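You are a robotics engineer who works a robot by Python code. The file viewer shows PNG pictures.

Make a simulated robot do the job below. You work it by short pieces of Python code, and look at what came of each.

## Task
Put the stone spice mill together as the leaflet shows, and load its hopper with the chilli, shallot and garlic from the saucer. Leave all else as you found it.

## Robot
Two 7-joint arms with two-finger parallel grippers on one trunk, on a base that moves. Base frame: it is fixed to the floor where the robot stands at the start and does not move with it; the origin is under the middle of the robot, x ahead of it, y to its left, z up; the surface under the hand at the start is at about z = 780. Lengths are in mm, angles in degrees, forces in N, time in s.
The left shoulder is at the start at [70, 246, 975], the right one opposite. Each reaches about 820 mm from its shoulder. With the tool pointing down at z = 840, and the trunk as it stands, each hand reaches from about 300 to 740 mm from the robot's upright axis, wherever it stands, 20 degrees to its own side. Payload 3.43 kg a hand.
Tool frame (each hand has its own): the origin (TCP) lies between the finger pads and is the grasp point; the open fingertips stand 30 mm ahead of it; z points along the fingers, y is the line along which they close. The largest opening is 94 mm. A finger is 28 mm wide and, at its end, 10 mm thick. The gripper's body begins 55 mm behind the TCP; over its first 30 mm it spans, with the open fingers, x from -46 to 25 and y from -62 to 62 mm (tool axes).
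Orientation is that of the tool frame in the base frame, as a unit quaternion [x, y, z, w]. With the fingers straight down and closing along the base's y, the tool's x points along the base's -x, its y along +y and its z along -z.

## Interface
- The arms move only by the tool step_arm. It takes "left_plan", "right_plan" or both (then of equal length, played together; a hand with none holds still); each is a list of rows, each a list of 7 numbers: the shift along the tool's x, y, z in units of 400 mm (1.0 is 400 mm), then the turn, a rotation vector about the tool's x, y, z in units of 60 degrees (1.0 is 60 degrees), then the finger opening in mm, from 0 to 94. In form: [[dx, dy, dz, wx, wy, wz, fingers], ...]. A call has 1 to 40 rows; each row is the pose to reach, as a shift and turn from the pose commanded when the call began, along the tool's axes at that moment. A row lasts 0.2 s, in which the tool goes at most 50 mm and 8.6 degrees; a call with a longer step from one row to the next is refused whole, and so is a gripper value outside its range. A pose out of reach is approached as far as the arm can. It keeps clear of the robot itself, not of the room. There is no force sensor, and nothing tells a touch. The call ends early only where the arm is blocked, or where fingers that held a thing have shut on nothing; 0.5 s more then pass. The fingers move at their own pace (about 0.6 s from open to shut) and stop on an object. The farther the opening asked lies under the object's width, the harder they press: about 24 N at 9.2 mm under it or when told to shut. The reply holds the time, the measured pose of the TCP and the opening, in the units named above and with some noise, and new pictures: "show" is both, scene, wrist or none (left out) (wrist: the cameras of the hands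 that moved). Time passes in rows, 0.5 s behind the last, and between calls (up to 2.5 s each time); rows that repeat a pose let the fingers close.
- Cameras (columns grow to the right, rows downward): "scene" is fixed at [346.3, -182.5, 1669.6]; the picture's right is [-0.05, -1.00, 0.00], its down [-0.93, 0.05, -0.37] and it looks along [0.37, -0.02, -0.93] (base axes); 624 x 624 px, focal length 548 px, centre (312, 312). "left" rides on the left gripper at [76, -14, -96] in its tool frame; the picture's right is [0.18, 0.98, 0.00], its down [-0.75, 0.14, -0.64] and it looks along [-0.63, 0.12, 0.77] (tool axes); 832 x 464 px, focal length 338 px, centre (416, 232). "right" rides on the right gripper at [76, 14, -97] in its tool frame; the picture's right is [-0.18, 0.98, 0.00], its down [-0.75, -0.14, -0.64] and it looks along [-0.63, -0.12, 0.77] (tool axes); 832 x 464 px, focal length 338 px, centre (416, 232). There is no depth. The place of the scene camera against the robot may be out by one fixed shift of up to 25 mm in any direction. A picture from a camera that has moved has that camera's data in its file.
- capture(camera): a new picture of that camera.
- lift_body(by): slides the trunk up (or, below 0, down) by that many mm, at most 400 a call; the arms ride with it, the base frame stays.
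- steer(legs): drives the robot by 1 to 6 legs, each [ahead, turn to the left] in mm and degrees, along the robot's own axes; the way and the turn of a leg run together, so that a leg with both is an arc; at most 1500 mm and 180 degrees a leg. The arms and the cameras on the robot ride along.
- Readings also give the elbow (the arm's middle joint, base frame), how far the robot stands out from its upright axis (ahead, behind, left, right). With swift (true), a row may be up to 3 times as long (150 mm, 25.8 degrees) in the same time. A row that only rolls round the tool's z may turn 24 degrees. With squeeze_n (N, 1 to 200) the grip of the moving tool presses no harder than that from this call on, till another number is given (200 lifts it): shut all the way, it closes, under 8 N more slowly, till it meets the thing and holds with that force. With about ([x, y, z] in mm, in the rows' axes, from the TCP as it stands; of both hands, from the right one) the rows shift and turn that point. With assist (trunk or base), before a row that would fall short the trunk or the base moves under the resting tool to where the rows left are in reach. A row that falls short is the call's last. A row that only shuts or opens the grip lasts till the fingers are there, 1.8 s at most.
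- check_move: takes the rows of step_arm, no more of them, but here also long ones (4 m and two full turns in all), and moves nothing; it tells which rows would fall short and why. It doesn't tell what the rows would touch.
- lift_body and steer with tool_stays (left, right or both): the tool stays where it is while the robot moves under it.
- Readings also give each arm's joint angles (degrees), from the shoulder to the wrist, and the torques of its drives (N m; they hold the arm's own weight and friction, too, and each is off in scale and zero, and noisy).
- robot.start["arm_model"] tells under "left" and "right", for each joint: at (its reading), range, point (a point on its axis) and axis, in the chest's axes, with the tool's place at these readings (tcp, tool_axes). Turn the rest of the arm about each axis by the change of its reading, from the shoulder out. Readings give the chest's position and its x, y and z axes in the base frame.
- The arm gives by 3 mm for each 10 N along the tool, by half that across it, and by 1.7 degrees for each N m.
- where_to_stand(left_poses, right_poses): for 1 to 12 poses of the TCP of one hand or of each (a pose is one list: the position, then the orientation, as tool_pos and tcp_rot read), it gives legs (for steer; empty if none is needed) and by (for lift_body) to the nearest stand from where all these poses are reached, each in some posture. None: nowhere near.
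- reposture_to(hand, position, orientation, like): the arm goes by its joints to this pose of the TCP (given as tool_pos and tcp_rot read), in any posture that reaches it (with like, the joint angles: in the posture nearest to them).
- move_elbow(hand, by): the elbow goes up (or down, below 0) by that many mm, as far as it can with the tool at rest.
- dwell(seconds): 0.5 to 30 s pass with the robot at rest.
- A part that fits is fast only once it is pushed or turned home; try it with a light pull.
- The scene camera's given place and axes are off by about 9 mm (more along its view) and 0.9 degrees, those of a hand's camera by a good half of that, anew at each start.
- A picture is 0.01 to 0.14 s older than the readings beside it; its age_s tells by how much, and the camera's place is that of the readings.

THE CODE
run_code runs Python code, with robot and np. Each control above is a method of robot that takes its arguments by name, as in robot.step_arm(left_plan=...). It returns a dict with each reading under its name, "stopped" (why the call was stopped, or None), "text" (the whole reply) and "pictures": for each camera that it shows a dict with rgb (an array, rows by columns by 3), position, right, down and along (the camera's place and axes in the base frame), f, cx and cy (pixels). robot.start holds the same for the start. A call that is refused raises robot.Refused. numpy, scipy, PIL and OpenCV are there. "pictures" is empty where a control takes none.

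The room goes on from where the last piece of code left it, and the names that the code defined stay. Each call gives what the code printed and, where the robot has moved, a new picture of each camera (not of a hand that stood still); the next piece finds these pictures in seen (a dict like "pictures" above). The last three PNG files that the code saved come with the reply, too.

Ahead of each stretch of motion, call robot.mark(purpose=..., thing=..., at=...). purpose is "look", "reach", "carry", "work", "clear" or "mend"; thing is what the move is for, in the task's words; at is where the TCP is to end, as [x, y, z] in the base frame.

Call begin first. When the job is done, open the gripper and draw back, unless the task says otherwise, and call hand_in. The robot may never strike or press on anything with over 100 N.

Request:
begin()

```text
The code runs in /workdir/runs/start0.
time: 0.0
left_tool_pos: [451.7, 231.8, 959.7]
left_tcp_rot: [0.0, 1.0, 0.0, -0.001]
left_finger_gap: 94.0
left_joint angles: [169.6, 21.3, 16.4, 107.1, -0.8, -83.2, 46.4]
left_joint torques: [8.29, -3.63, 3.14, -10.24, 0.14, -0.05, 0.02]
left_elbow: [147.2, 342.9, 1237.6]
right_tool_pos: [373.4, -200.1, 1020.7]
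right_tcp_rot: [-0.001, 1.0, 0.0, 0.0]
right_finger_gap: 94.0
right_joint angles: [169.6, 43.9, 42.2, 115.1, -3.9, -108.9, 82.0]
right_joint torques: [7.2, -3.47, 4.72, -7.41, 0.01, -0.05, -0.05]
right_elbow: [134.0, -433.3, 1189.9]
trunk travel left (down, up): [-555.0, 285.0]
robot x, y, heading: [-1.2, 0.8, -0.1]
stands out: [512.0, 272.0, 413.0, 511.0]
chest position: [-0.1, 0.0, 975.2]
chest axes: [[1.0, 0.0, -0.0001], [0.0, 1.0, 0.0], [0.0001, 0.0, 1.0]]
at 0 s; pictures: scene, right, left
```

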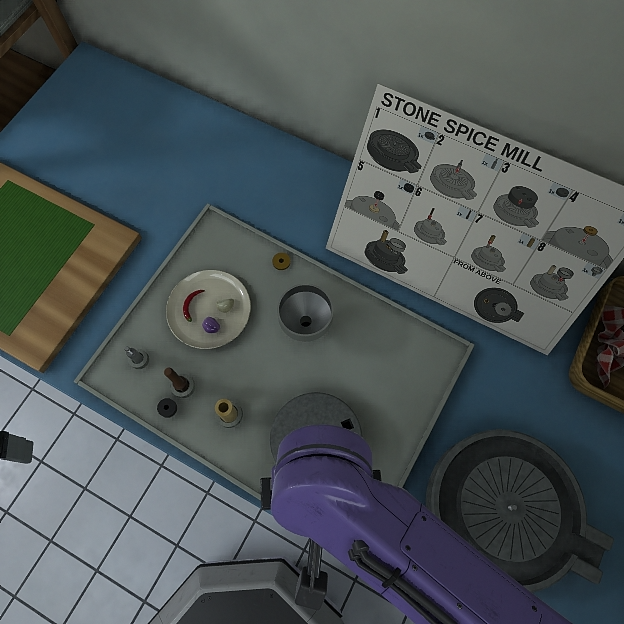

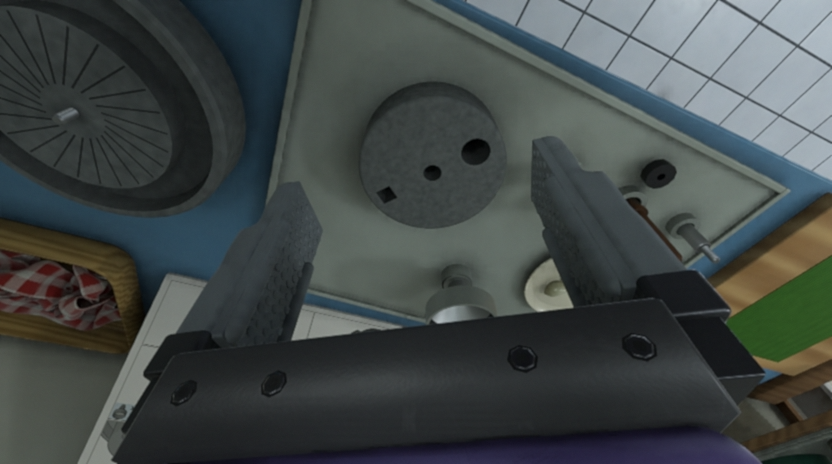

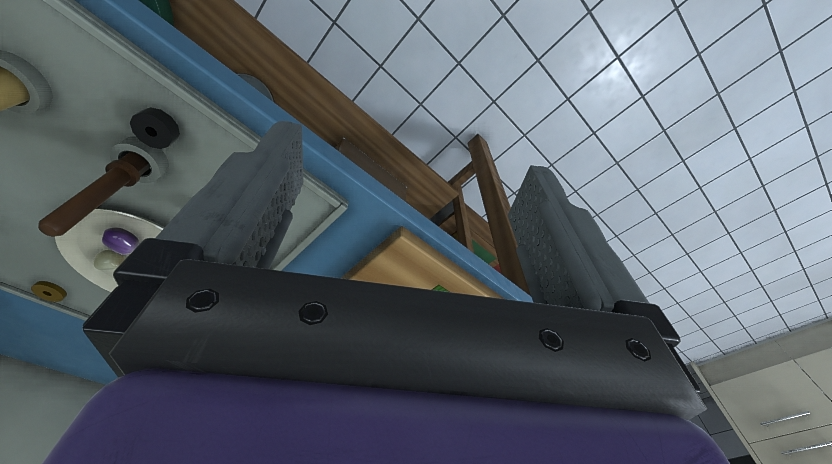

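```python
from PIL import Image
import cv2, json
S=robot.start
print(S.keys())
for k,v in S.items():
    if k not in('pictures','text'): print(k,v)
for c,p in S['pictures'].items():
    print(c,{k:(v if k!='rgb' else v.shape) for k,v in p.items()})
def crop(p,box,scale,name):
    rgb=p['rgb'] if isinstance(p,dict) else p
    im=Image.fromarray(np.asarray(rgb).astype(np.uint8)).crop(box)
    im=im.resize((int(im.width*scale),int(im.height*scale)),Image.LANCZOS)
    im.save(name); return im
sc=S['pictures']['scene']
crop(sc,(320,70,624,370),4,'leaf.png')
crop(sc,(70,190,480,520),3,'tray.png')
```

```text
dict_keys(['stopped', 'text', 'time', 'left_tool_pos', 'left_tcp_rot', 'left_finger_gap', 'left_joint angles', 'left_joint torques', 'left_elbow', 'right_tool_pos', 'right_tcp_rot', 'right_finger_gap', 'right_joint angles', 'right_joint torques', 'right_elbow', 'trunk travel left (down, up)', 'robot x, y, heading', 'stands out', 'chest position', 'chest axes', 'pictures', 'arm_model'])
stopped None
time 0.0
left_tool_pos [451.7, 231.8, 959.7]
left_tcp_rot [0.0, 1.0, 0.0, -0.001]
left_finger_gap 94.0
left_joint angles [169.6, 21.3, 16.4, 107.1, -0.8, -83.2, 46.4]
left_joint torques [8.29, -3.63, 3.14, -10.24, 0.14, -0.05, 0.02]
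left_elbow [147.2, 342.9, 1237.6]
right_tool_pos [373.4, -200.1, 1020.7]
right_tcp_rot [-0.001, 1.0, 0.0, 0.0]
right_finger_gap 94.0
right_joint angles [169.6, 43.9, 42.2, 115.1, -3.9, -108.9, 82.0]
right_joint torques [7.2, -3.47, 4.72, -7.41, 0.01, -0.05, -0.05]
right_elbow [134.0, -433.3, 1189.9]
trunk travel left (down, up) [-555.0, 285.0]
robot x, y, heading [-1.2, 0.8, -0.1]
stands out [512.0, 272.0, 413.0, 511.0]
chest position [-0.1, 0.0, 975.2]
chest axes [[1.0, 0.0, -0.0001], [0.0, 1.0, 0.0], [0.0001, 0.0, 1.0]]
arm_model {'left': {'at': [169.6, 21.34, 16.42, 107.09, -0.82, -83.25, 46.36], 'range': [[-66.0, 170.0], [-23.0, 147.0], [-147.0, 147.0], [2.0, 144.0], [-164.0, 164.0], [-164.0, 164.0], [-172.0, 172.0]], 'point': [[69.9, 177.1, 0.1], [69.9, 246.3, 0.1], [84.5, 277.9, 79.6], [147.1, 343.9, 263.2], [253.4, 313.5, 252.4], [451.3, 232.0, 175.5], [451.3, 231.9, 120.5]], 'axis': [[0.0, -1.0, 0.0], [-0.9836, 0.0, 0.1804], [-0.1681, -0.364, -0.9161], [0.215, 0.8934, -0.3944], [-0.8701, 0.3586, 0.338], [-0.6269, -0.5975, 0.5], [-0.0004, 0.0001, 1.0]], 'slides': [False, False, False, False, False, False, False], 'tcp': [451.4, 231.9, -14.5], 'tool_axes': [[-1.0, 0.0, -0.0004], [0.0, 1.0, -0.0001], [0.0004, -0.0001, -1.0]]}, 'right': {'at': [169.6, 43.87, 42.21, 115.11, -3.86, -108.86, 81.98], 'range': [[-66.0, 170.0], [-23.0, 147.0], [-147.0, 147.0], [2.0, 144.0], [-164.0, 164.0], [-164.0, 164.0], [-172.0, 172.0]], 'point': [[69.9, -177.1, 0.1], [69.9, -246.3, 0.1], [81.2, -306.5, 61.7], [131.7, -432.6, 215.0], [218.2, -366.7, 237.4], [373.0, -200.0, 235.7], [373.1, -200.0, 180.7]], 'axis': [[0.0, -1.0, 0.0], [0.9836, 0.0, -0.1804], [0.1301, -0.6931, 0.709], [-0.5682, 0.5339, 0.6261], [0.6805, 0.7327, -0.0072], [0.8583, -0.1194, -0.4991], [0.0012, -0.0004, -1.0]],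 'slides': [False, False, False, False, False, False, False], 'tcp': [373.2, -200.1, 45.7], 'tool_axes': [[-1.0, -0.0017, -0.0012], [-0.0017, 1.0, -0.0004], [0.0012, -0.0004, -1.0]]}}
scene {'position': array([ 346.3, -182.5, 1669.6]), 'right': array([-0.0534, -0.9986,  0.    ]), 'down': array([-0.9294,  0.0497, -0.3658]), 'along': array([ 0.3653, -0.0195, -0.9307]), 'f': 548.3, 'cx': 312.0, 'cy': 312.0, 'age_s': 0.077, 'rgb': (624, 624, 3)}
right {'position': array([ 297.7, -187.2, 1115.9]), 'right': array([0.1832, 0.983 , 0.0017]), 'down': array([ 0.7533, -0.1414,  0.6423]), 'along': array([ 0.6317, -0.1164, -0.7664]), 'f': 338.2, 'cx': 416.0, 'cy': 232.0, 'age_s': 0.037, 'rgb': (464, 832, 3)}
left {'position': array([ 375.2,  218.2, 1056.7]), 'right': array([-1.843e-01,  9.829e-01, -5.000e-04]), 'down': array([0.7535, 0.1416, 0.642 ]), 'along': array([ 0.6311,  0.1179, -0.7667]), 'f': 338.2, 'cx': 416.0, 'cy': 232.0, 'age_s': 0.025, 'rgb': (464, 832, 3)}
at 0 s; pictures: leaf.png, tray.png
```

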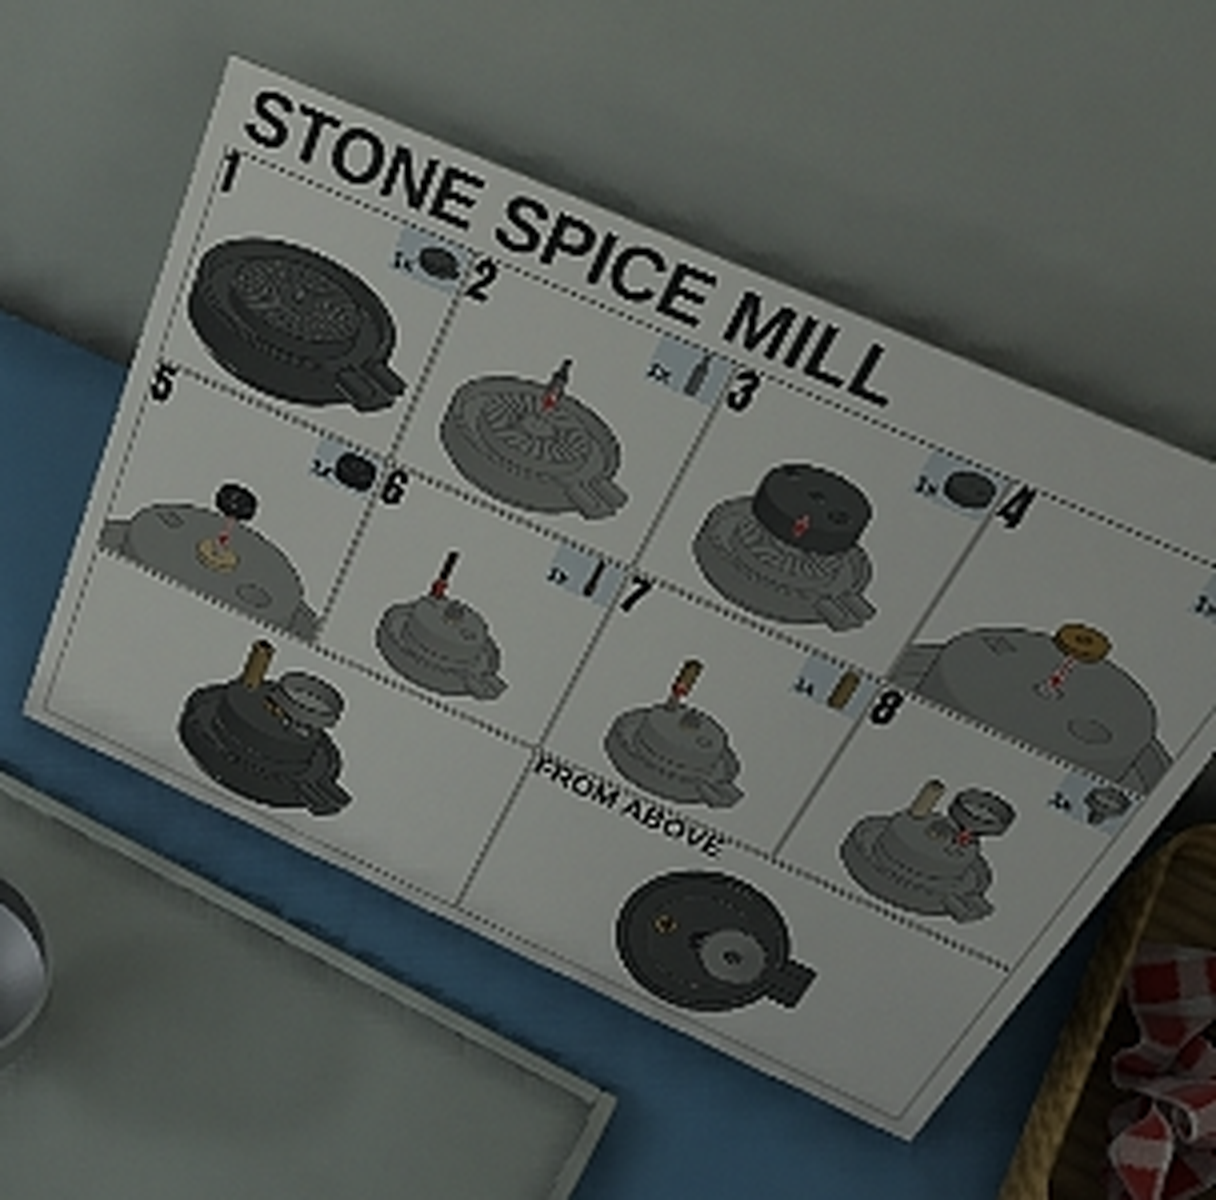

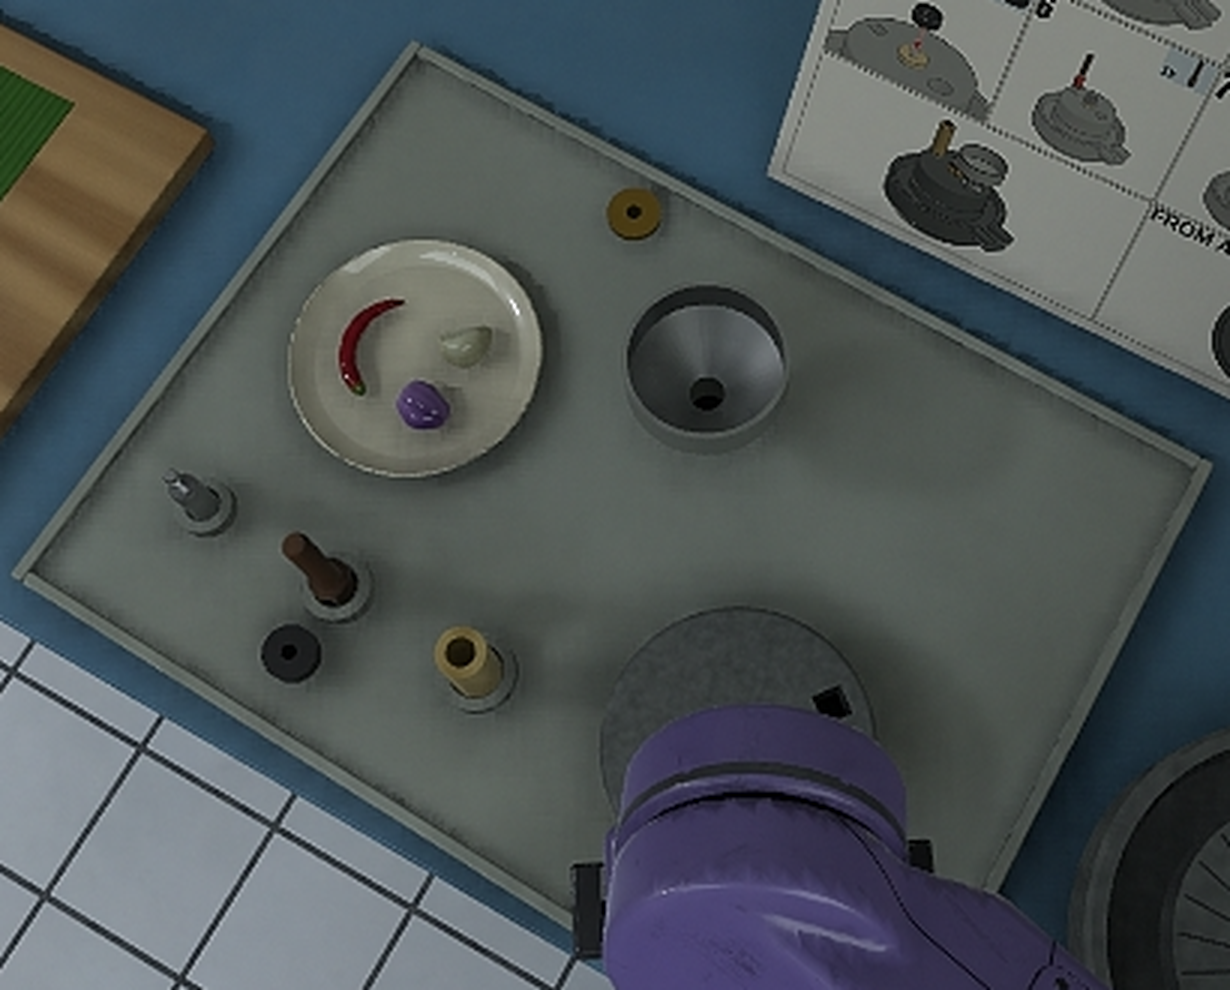

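```python
def cap(cam,n=1):
    ps=[robot.capture(camera=cam)['pictures'][cam] for _ in range(n)]
    p=dict(ps[-1]); p['rgb']=np.mean([q['rgb'].astype(float) for q in ps],0).round().astype(np.uint8)
    for k in ('position','right','down','along'):
        p[k]=np.mean([q[k] for q in ps],0)
    return p
r=robot.capture(camera='scene'); print(r['text'])
sc0=cap('scene',8); r0=cap('right',8); l0=cap('left',8)
print(robot.capture(camera='scene')['text'])
def gam(a,g=0.7): return (255*(a/255.)**g).astype(np.uint8)
src=np.float32([[378,84],[660,196],[548,355],[326,248]])
dst=np.float32([[0,0],[1500,0],[1500,1060],[0,1060]])
H=cv2.getPerspectiveTransform(src,dst)
w=cv2.warpPerspective(gam(sc0['rgb']),H,(1500,1060),flags=cv2.INTER_CUBIC)
Image.fromarray(w).save('leaf.png')
crop(gam(sc0['rgb']),(410,410,624,610),5,'base.png')
crop(gam(r0['rgb']),(0,0,832,464),2,'r.png')
```

```text
taken
taken
at 0 s; pictures: leaf.png, base.png, r.png
```

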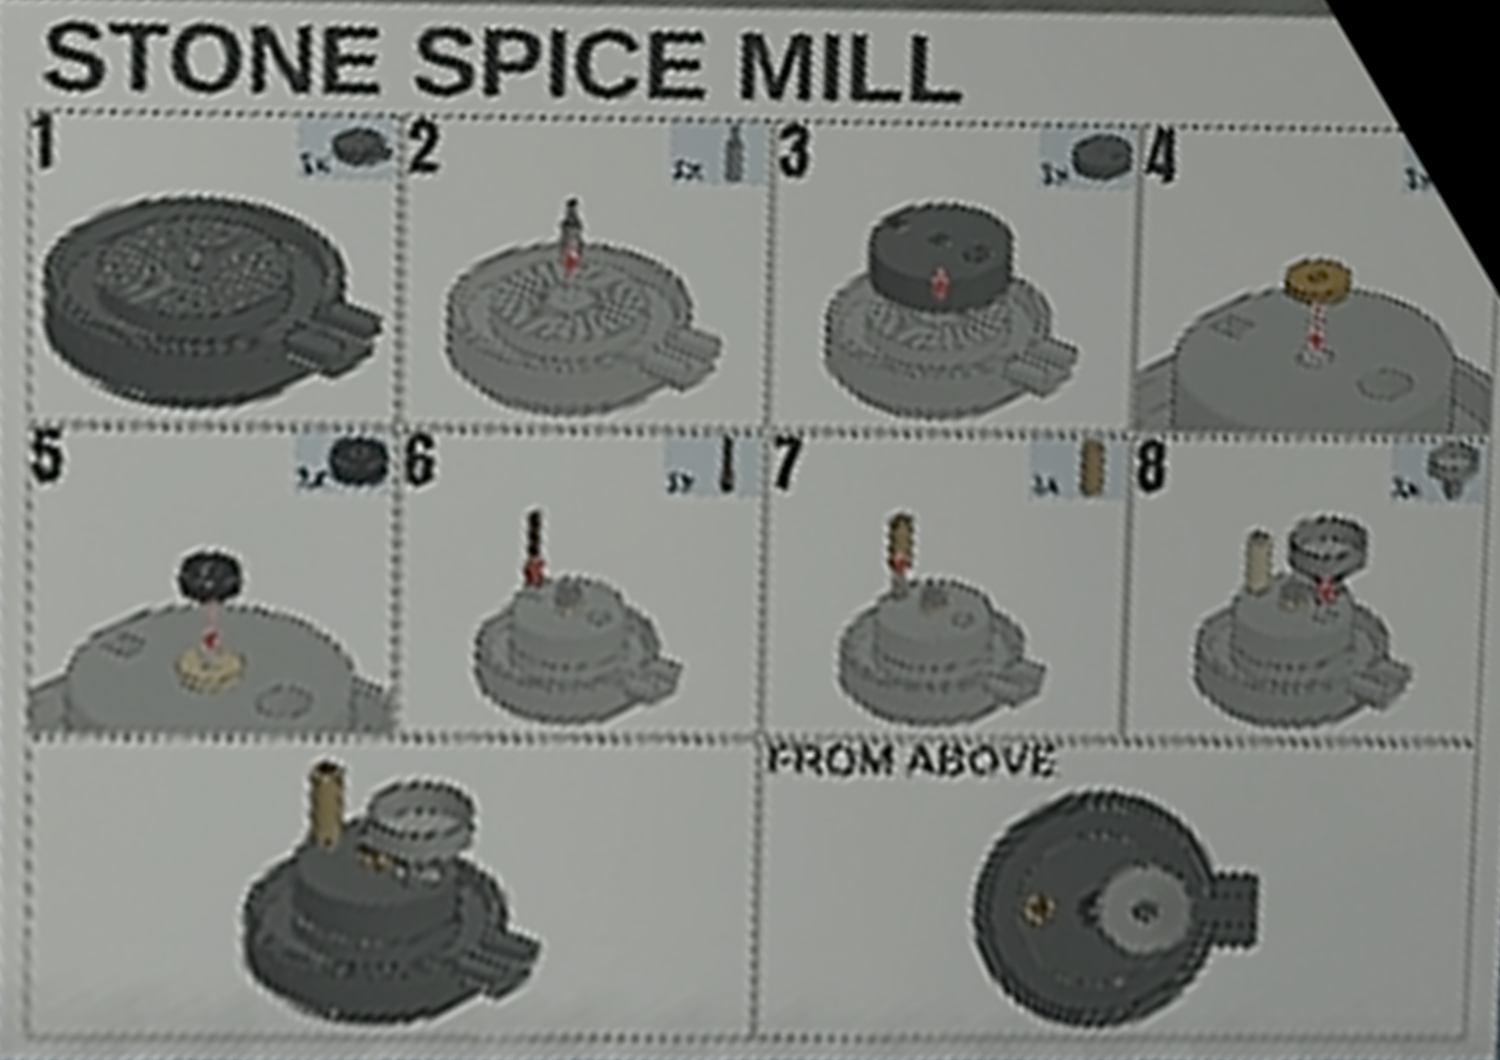

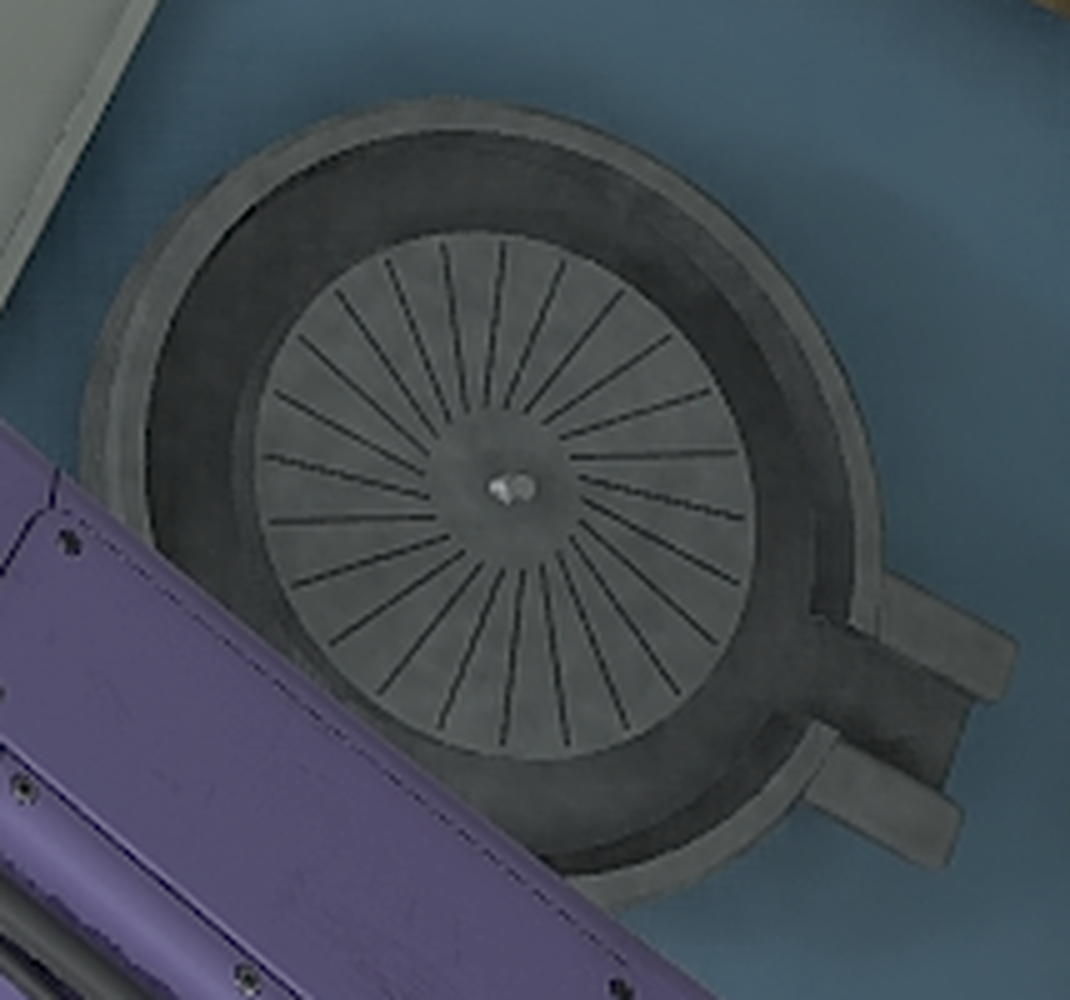

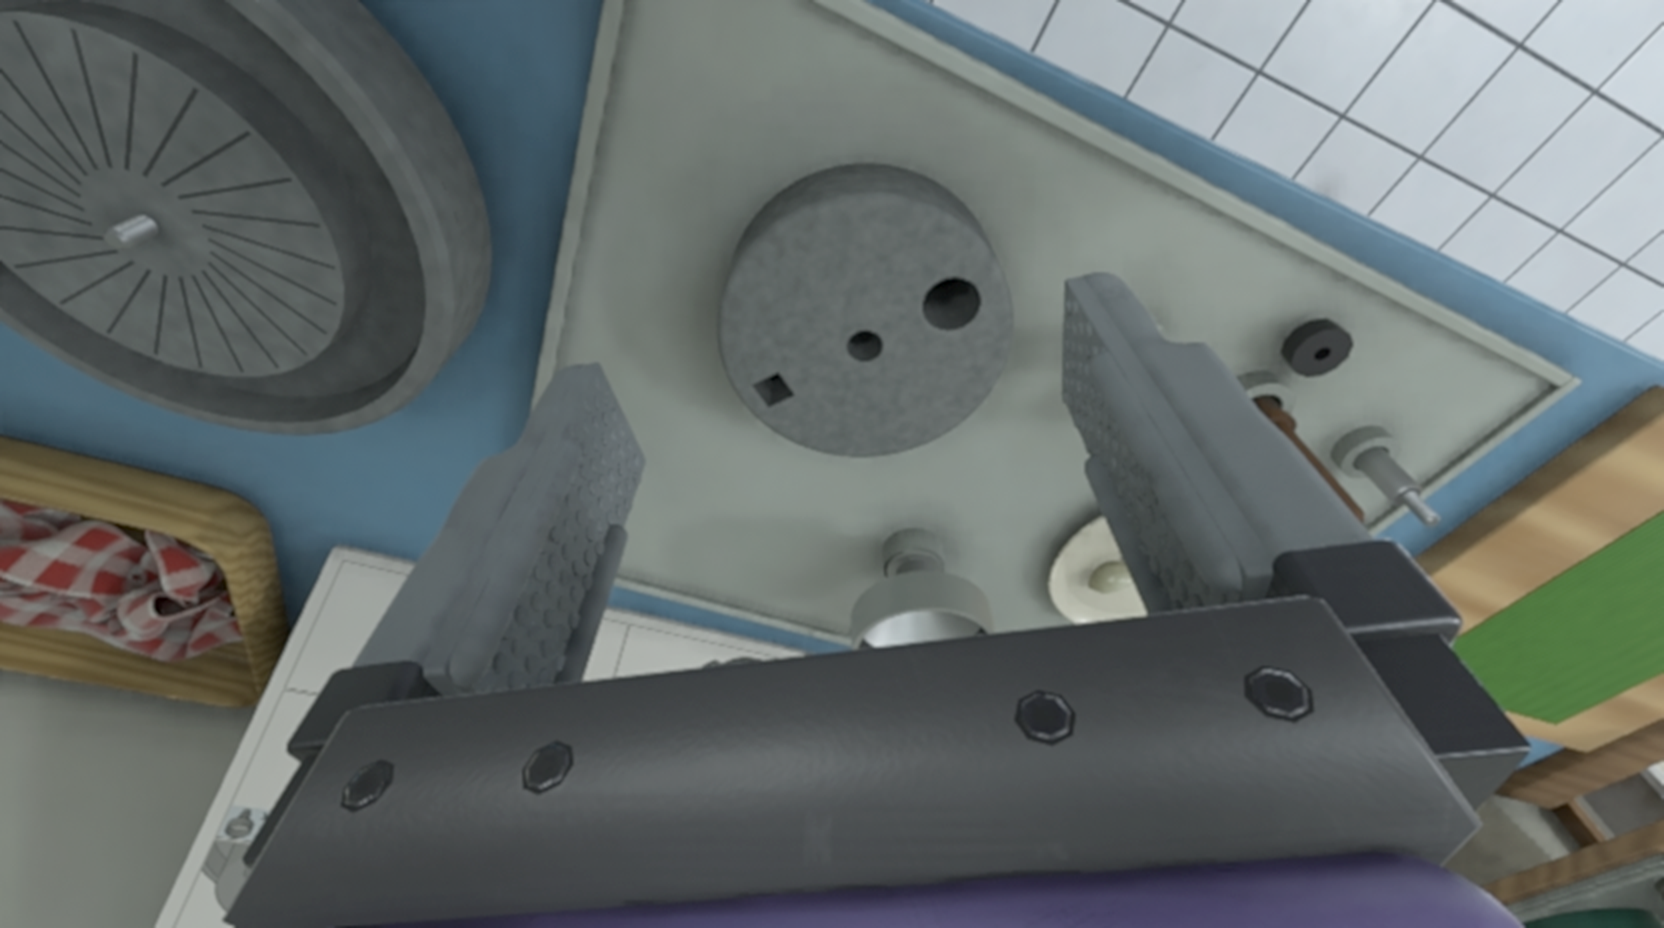

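```python
crop(gam(l0['rgb']),(0,0,360,340),4,'l.png')
crop(gam(r0['rgb']),(340,60,540,340),5,'r1.png')
crop(gam(r0['rgb']),(590,130,800,290),6,'r2.png')
```

```text
at 0 s; pictures: l.png, r1.png, r2.png
```

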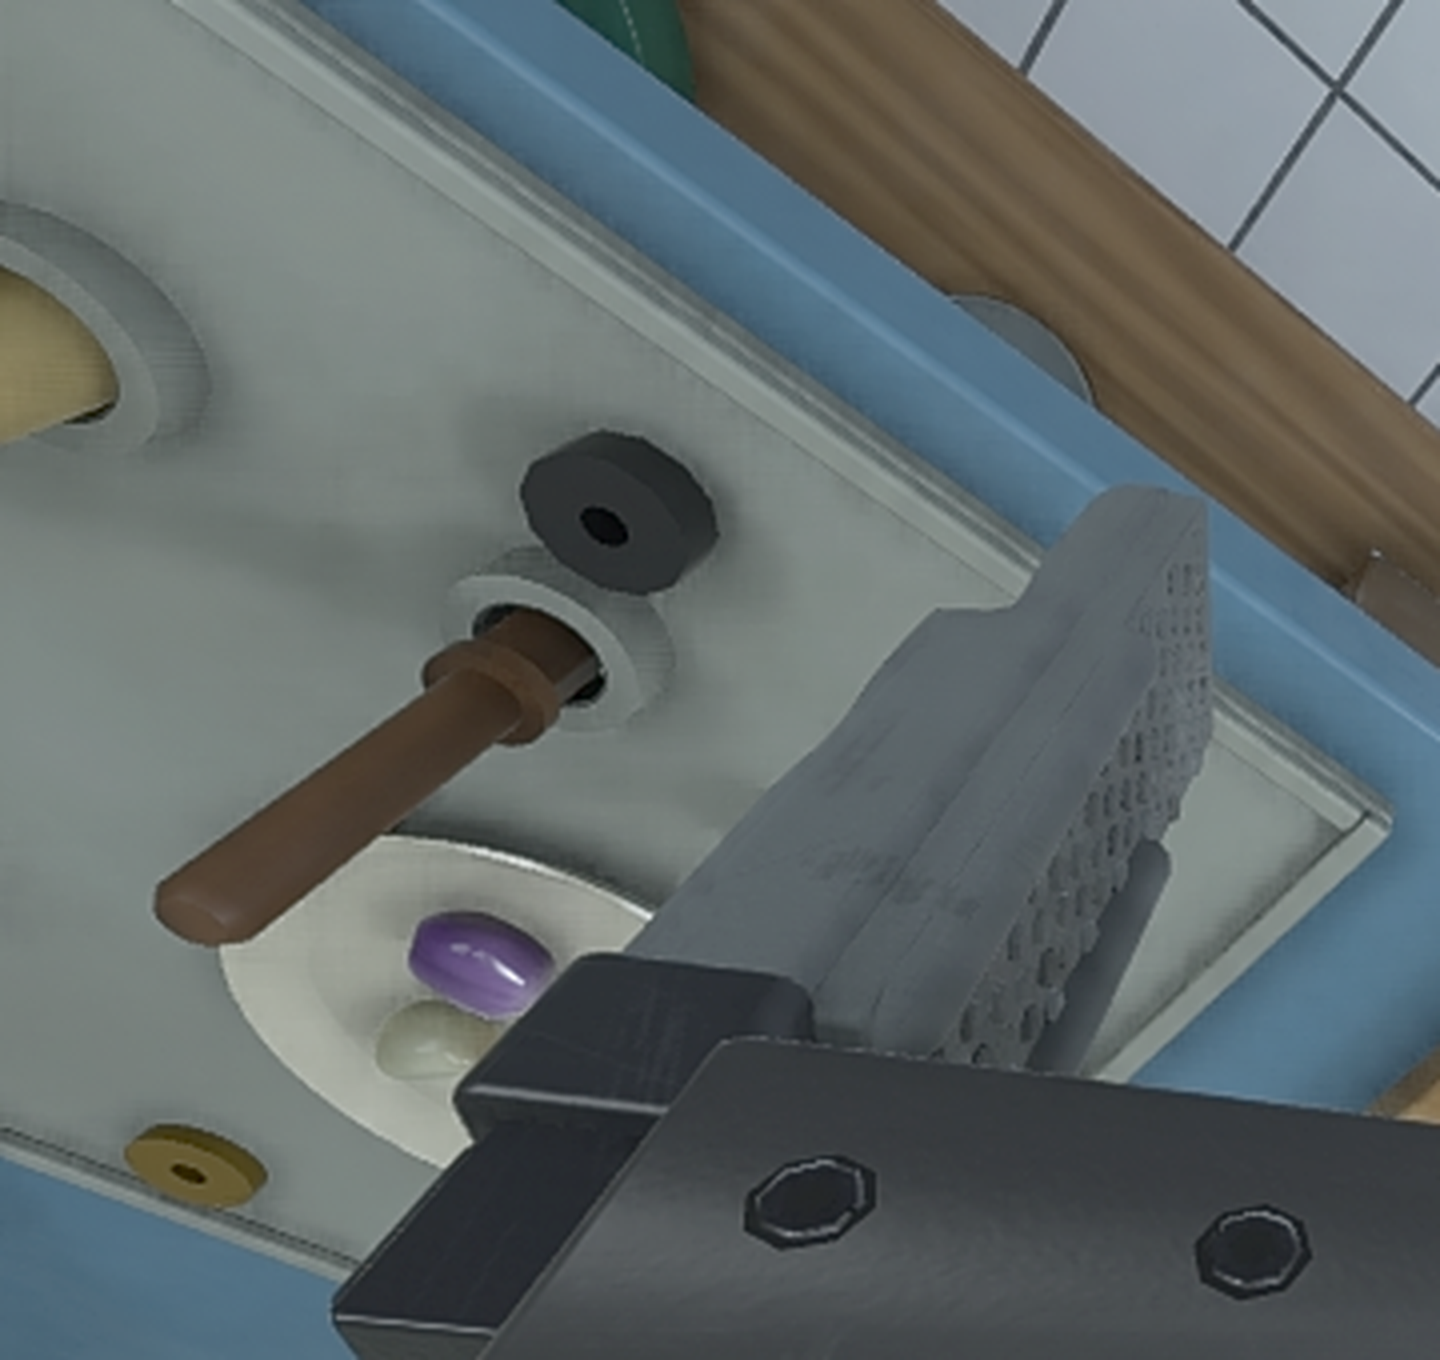

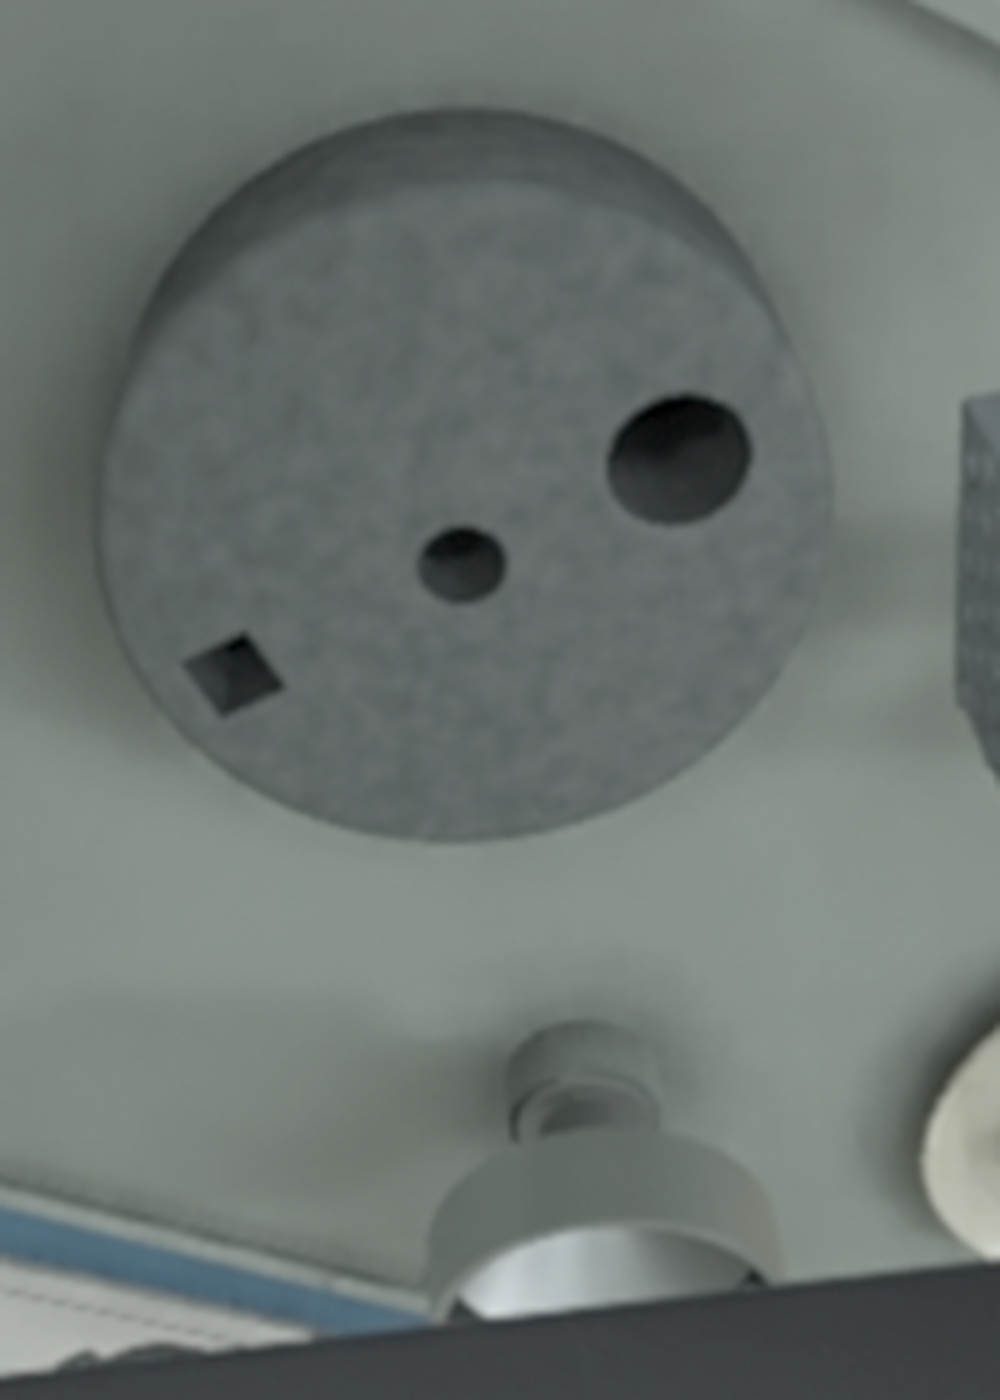

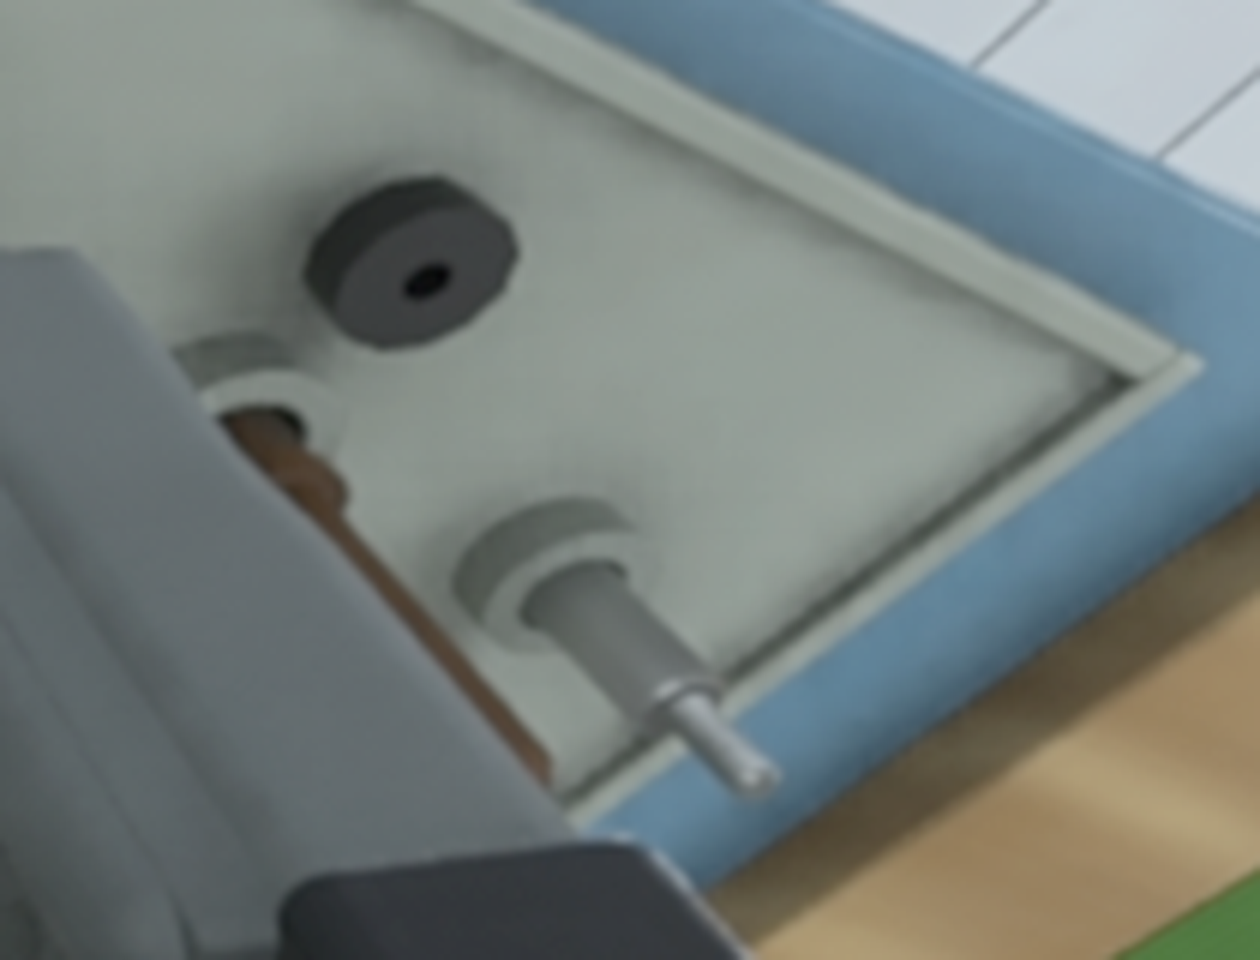

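```python
crop(gam(sc0['rgb']),(110,330,260,440),9,'s1.png')
crop(gam(sc0['rgb']),(155,240,345,360),7,'s2.png')
crop(gam(sc0['rgb']),(255,380,395,480),8,'s3.png')
```

```text
at 0 s; pictures: s1.png, s2.png, s3.png
```

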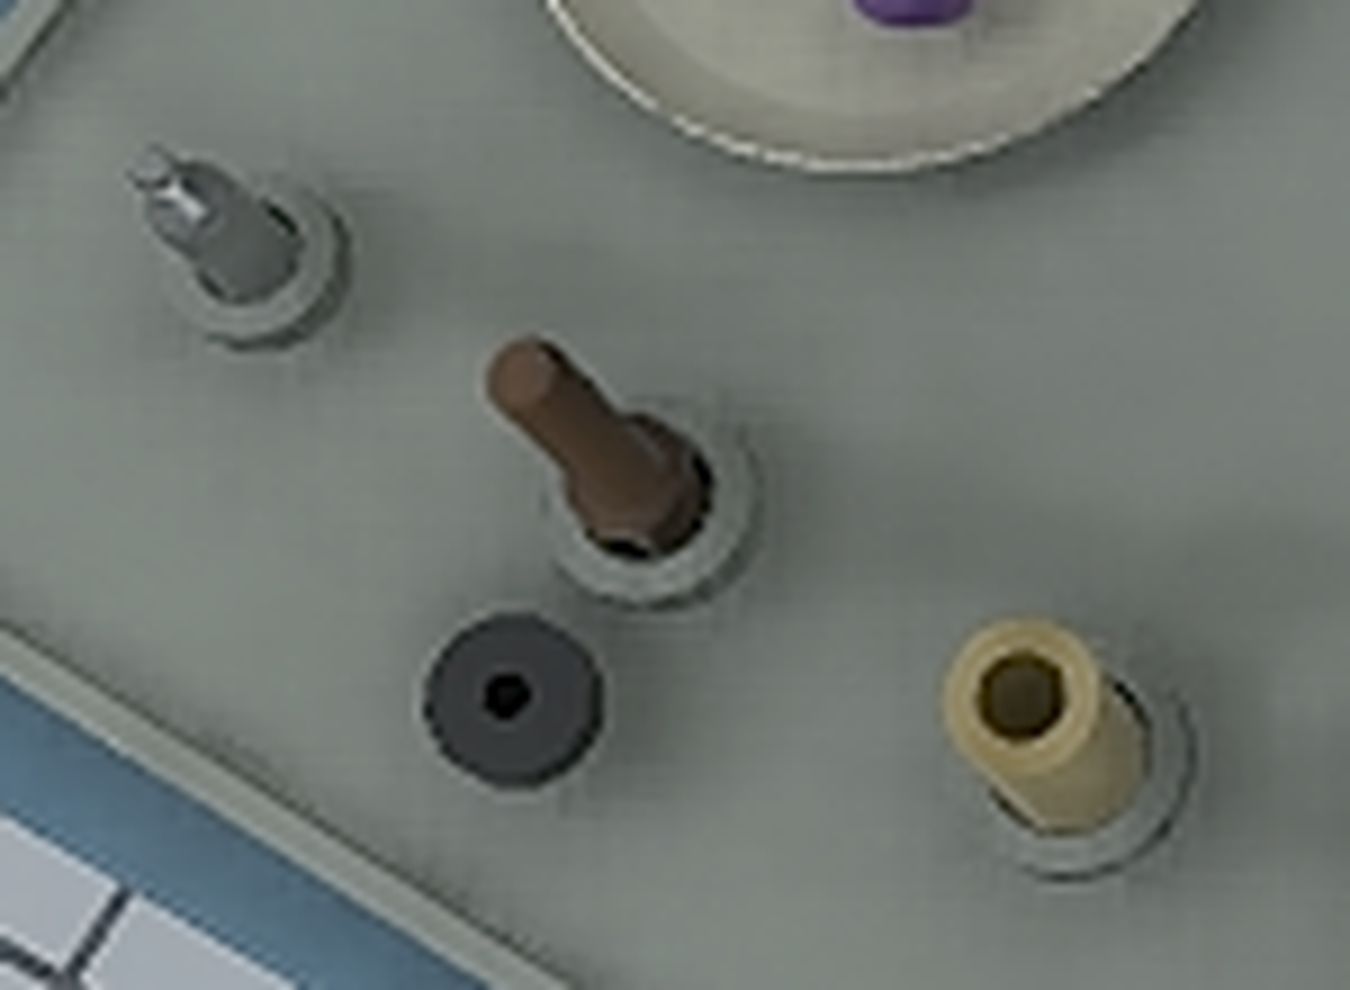

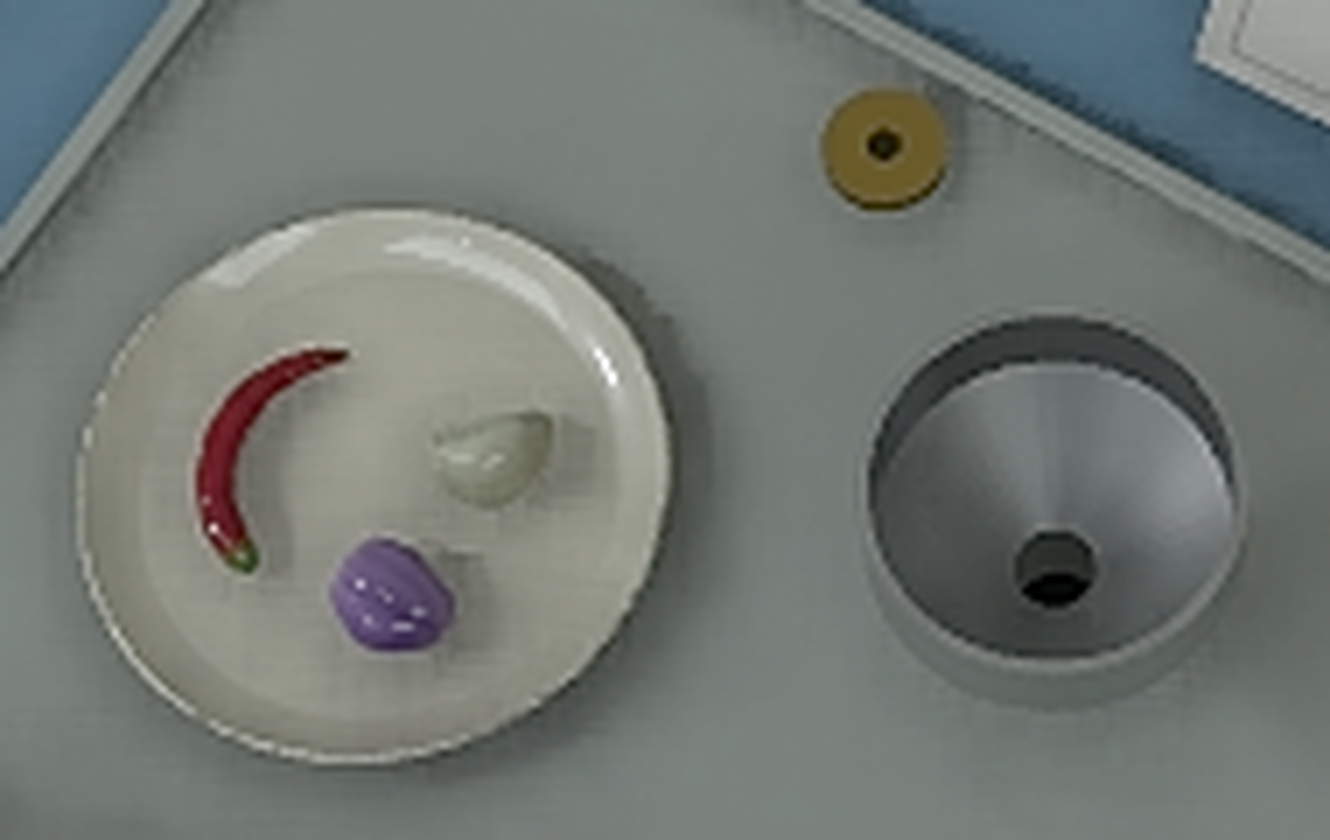

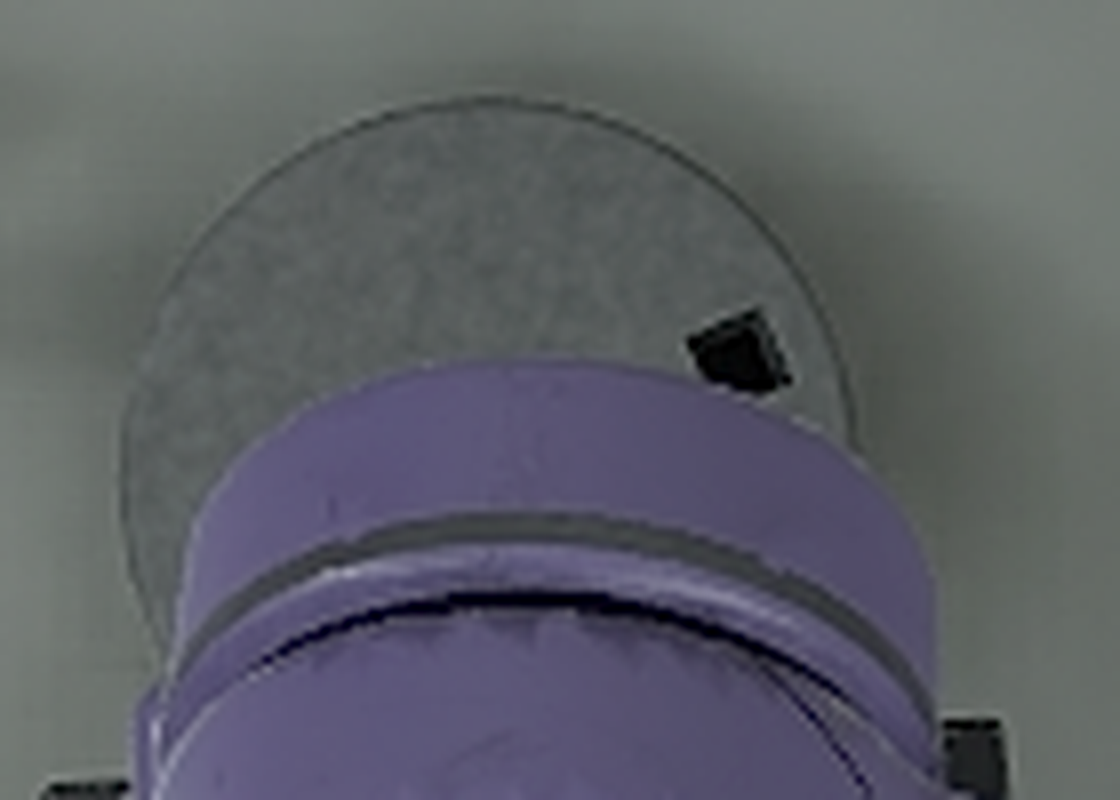

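```python
from scipy.spatial.transform import Rotation as Rot, Slerp
from scipy.optimize import least_squares
np.set_printoptions(precision=2,suppress=True,linewidth=160)
def ray(p,uv):
    d=p['along']+p['right']*(uv[0]-p['cx'])/p['f']+p['down']*(uv[1]-p['cy'])/p['f']
    return np.array(p['position'],float),d/np.linalg.norm(d)
def onz(p,uv,z):
    o,d=ray(p,uv); return o+d*(z-o[2])/d[2]
def proj(p,X):
    X=np.asarray(X,float)-p['position']
    z=X@p['along']
    return np.stack([p['cx']+p['f']*(X@p['right'])/z,p['cy']+p['f']*(X@p['down'])/z],-1)
def tri(*obs):
    A=np.zeros((3,3));b=np.zeros(3)
    for p,uv in obs:
        o,d=ray(p,uv);M=np.eye(3)-np.outer(d,d);A+=M;b+=M@o
    X=np.linalg.solve(A,b)
    return X,[round(float(np.linalg.norm(np.cross(X-ray(p,uv)[0],ray(p,uv)[1]))),1) for p,uv in obs]
def c(x0,y0,s,u,v): return (x0+u/s,y0+v/s)
P={}
P['cap']=[(sc0,c(110,330,9,507,696)),(r0,c(590,130,6,427,282)),(l0,c(0,0,4,604,526))]
P['washer']=[(sc0,c(155,240,7,884,144)),(l0,c(0,0,4,189,1174))]
P['spin_top']=[(sc0,c(110,330,9,150,168)),(r0,c(590,130,6,760,780))]
P['peg_top']=[(sc0,c(110,330,9,522,378)),(l0,c(0,0,4,192,915))]
P['traycorner']=[(sc0,(74.3,382)),(r0,c(590,130,6,1205,366)),(l0,c(0,0,4,1392,826))]
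P['sq']=[(sc0,c(255,380,8,740,357)),(r0,c(340,60,5,234,675))]
P['stub']=[(sc0,c(410,410,5,522,488)),(r0,(57.5,118))]
P['shallot']=[(sc0,c(155,240,7,393,595)),(l0,c(0,0,4,480,963))]
for k,v in P.items(): print(k,*tri(*v))
print('cap rl',tri(*P['cap'][1:]),'corner rl',tri(*P['traycorner'][1:]))
```

```text
cap [528.82  35.73 803.46] [7.7, 0.5, 7.3]
washer [ 780.69 -157.03  794.62] [10.6, 10.6]
spin_top [622.85  95.02 846.13] [0.6, 0.6]
peg_top [562.11  12.78 890.19] [7.6, 7.6]
traycorner [582.67 191.54 791.36] [6.3, 1.8, 7.5]
sq [ 489.98 -249.47  816.31] [4.4, 4.4]
stub [ 350.25 -463.48  869.23] [6.8, 6.8]
shallot [664.83 -34.34 799.44] [9.2, 9.2]
cap rl (array([524.  ,  33.71, 804.41]), [3.0, 3.0]) corner rl (array([576.64, 188.54, 794.28]), [3.7, 3.7])
at 0 s; pictures: none, as the robot has not moved
```

```python
def Rq(q): return Rot.from_quat(q).as_matrix()
def cam_in_tool(p,pos,q):
    R=Rq(q); d=dict(p)
    d['position']=R.T@(p['position']-np.array(pos))
    for k in('right','down','along'): d[k]=R.T@p[k]
    return d
rt=cam_in_tool(r0,S['right_tool_pos'],S['right_tcp_rot']); lt=cam_in_tool(l0,S['left_tool_pos'],S['left_tcp_rot'])
for d in (rt,lt): print([np.round(d[k],4).tolist() for k in('position','right','down','along')])
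def ortho(p,O,ex,ey,w,h,s,g=0.7,grid=None):
    # picture of plane O+ex*a+ey*b ; a in[0,w], b in [0,h], s px/mm
    a,b=np.meshgrid((np.arange(int(w*s))+.5)/s,(np.arange(int(h*s))+.5)/s)
    X=np.array(O,float)+a[...,None]*np.array(ex,float)+b[...,None]*np.array(ey,float)
    uv=proj(p,X).astype(np.float32)-0.5
    im=cv2.remap(gam(p['rgb'],g),uv[...,0],uv[...,1],cv2.INTER_CUBIC)
    if grid:
        ov=im.copy()
        for t in np.arange(0,w,grid): cv2.line(ov,(int(t*s),0),(int(t*s),im.shape[0]),(255,255,0),1)
        for t in np.arange(0,h,grid): cv2.line(ov,(0,int(t*s)),(im.shape[1],int(t*s)),(255,255,0),1)
        im=cv2.addWeighted(im,0.7,ov,0.3,0)
    return im
ims=[ortho(d,[-30,y,-60],[1,0,0],[0,0,1],60,100,6,grid=10) for d in(rt,lt) for y in(-47,47)]
Image.fromarray(np.hstack(ims)).save('fing.png')
Image.fromarray(ortho(r0,[560,-100,828],[0,-1,0],[-1,0,0],200,200,5,grid=10)).save('stone.png')
```

```text
[[75.674, 13.0514, -95.2], [-0.1852, 0.9826, -0.0017], [-0.753, -0.1429, -0.6423], [-0.6315, -0.1177, 0.7664]]
[[76.6938, -13.6, -96.8468], [0.1843, 0.9829, 0.0009], [-0.7522, 0.1416, -0.6435], [-0.6326, 0.1179, 0.7654]]
at 0 s; pictures: fing.png, stone.png
```

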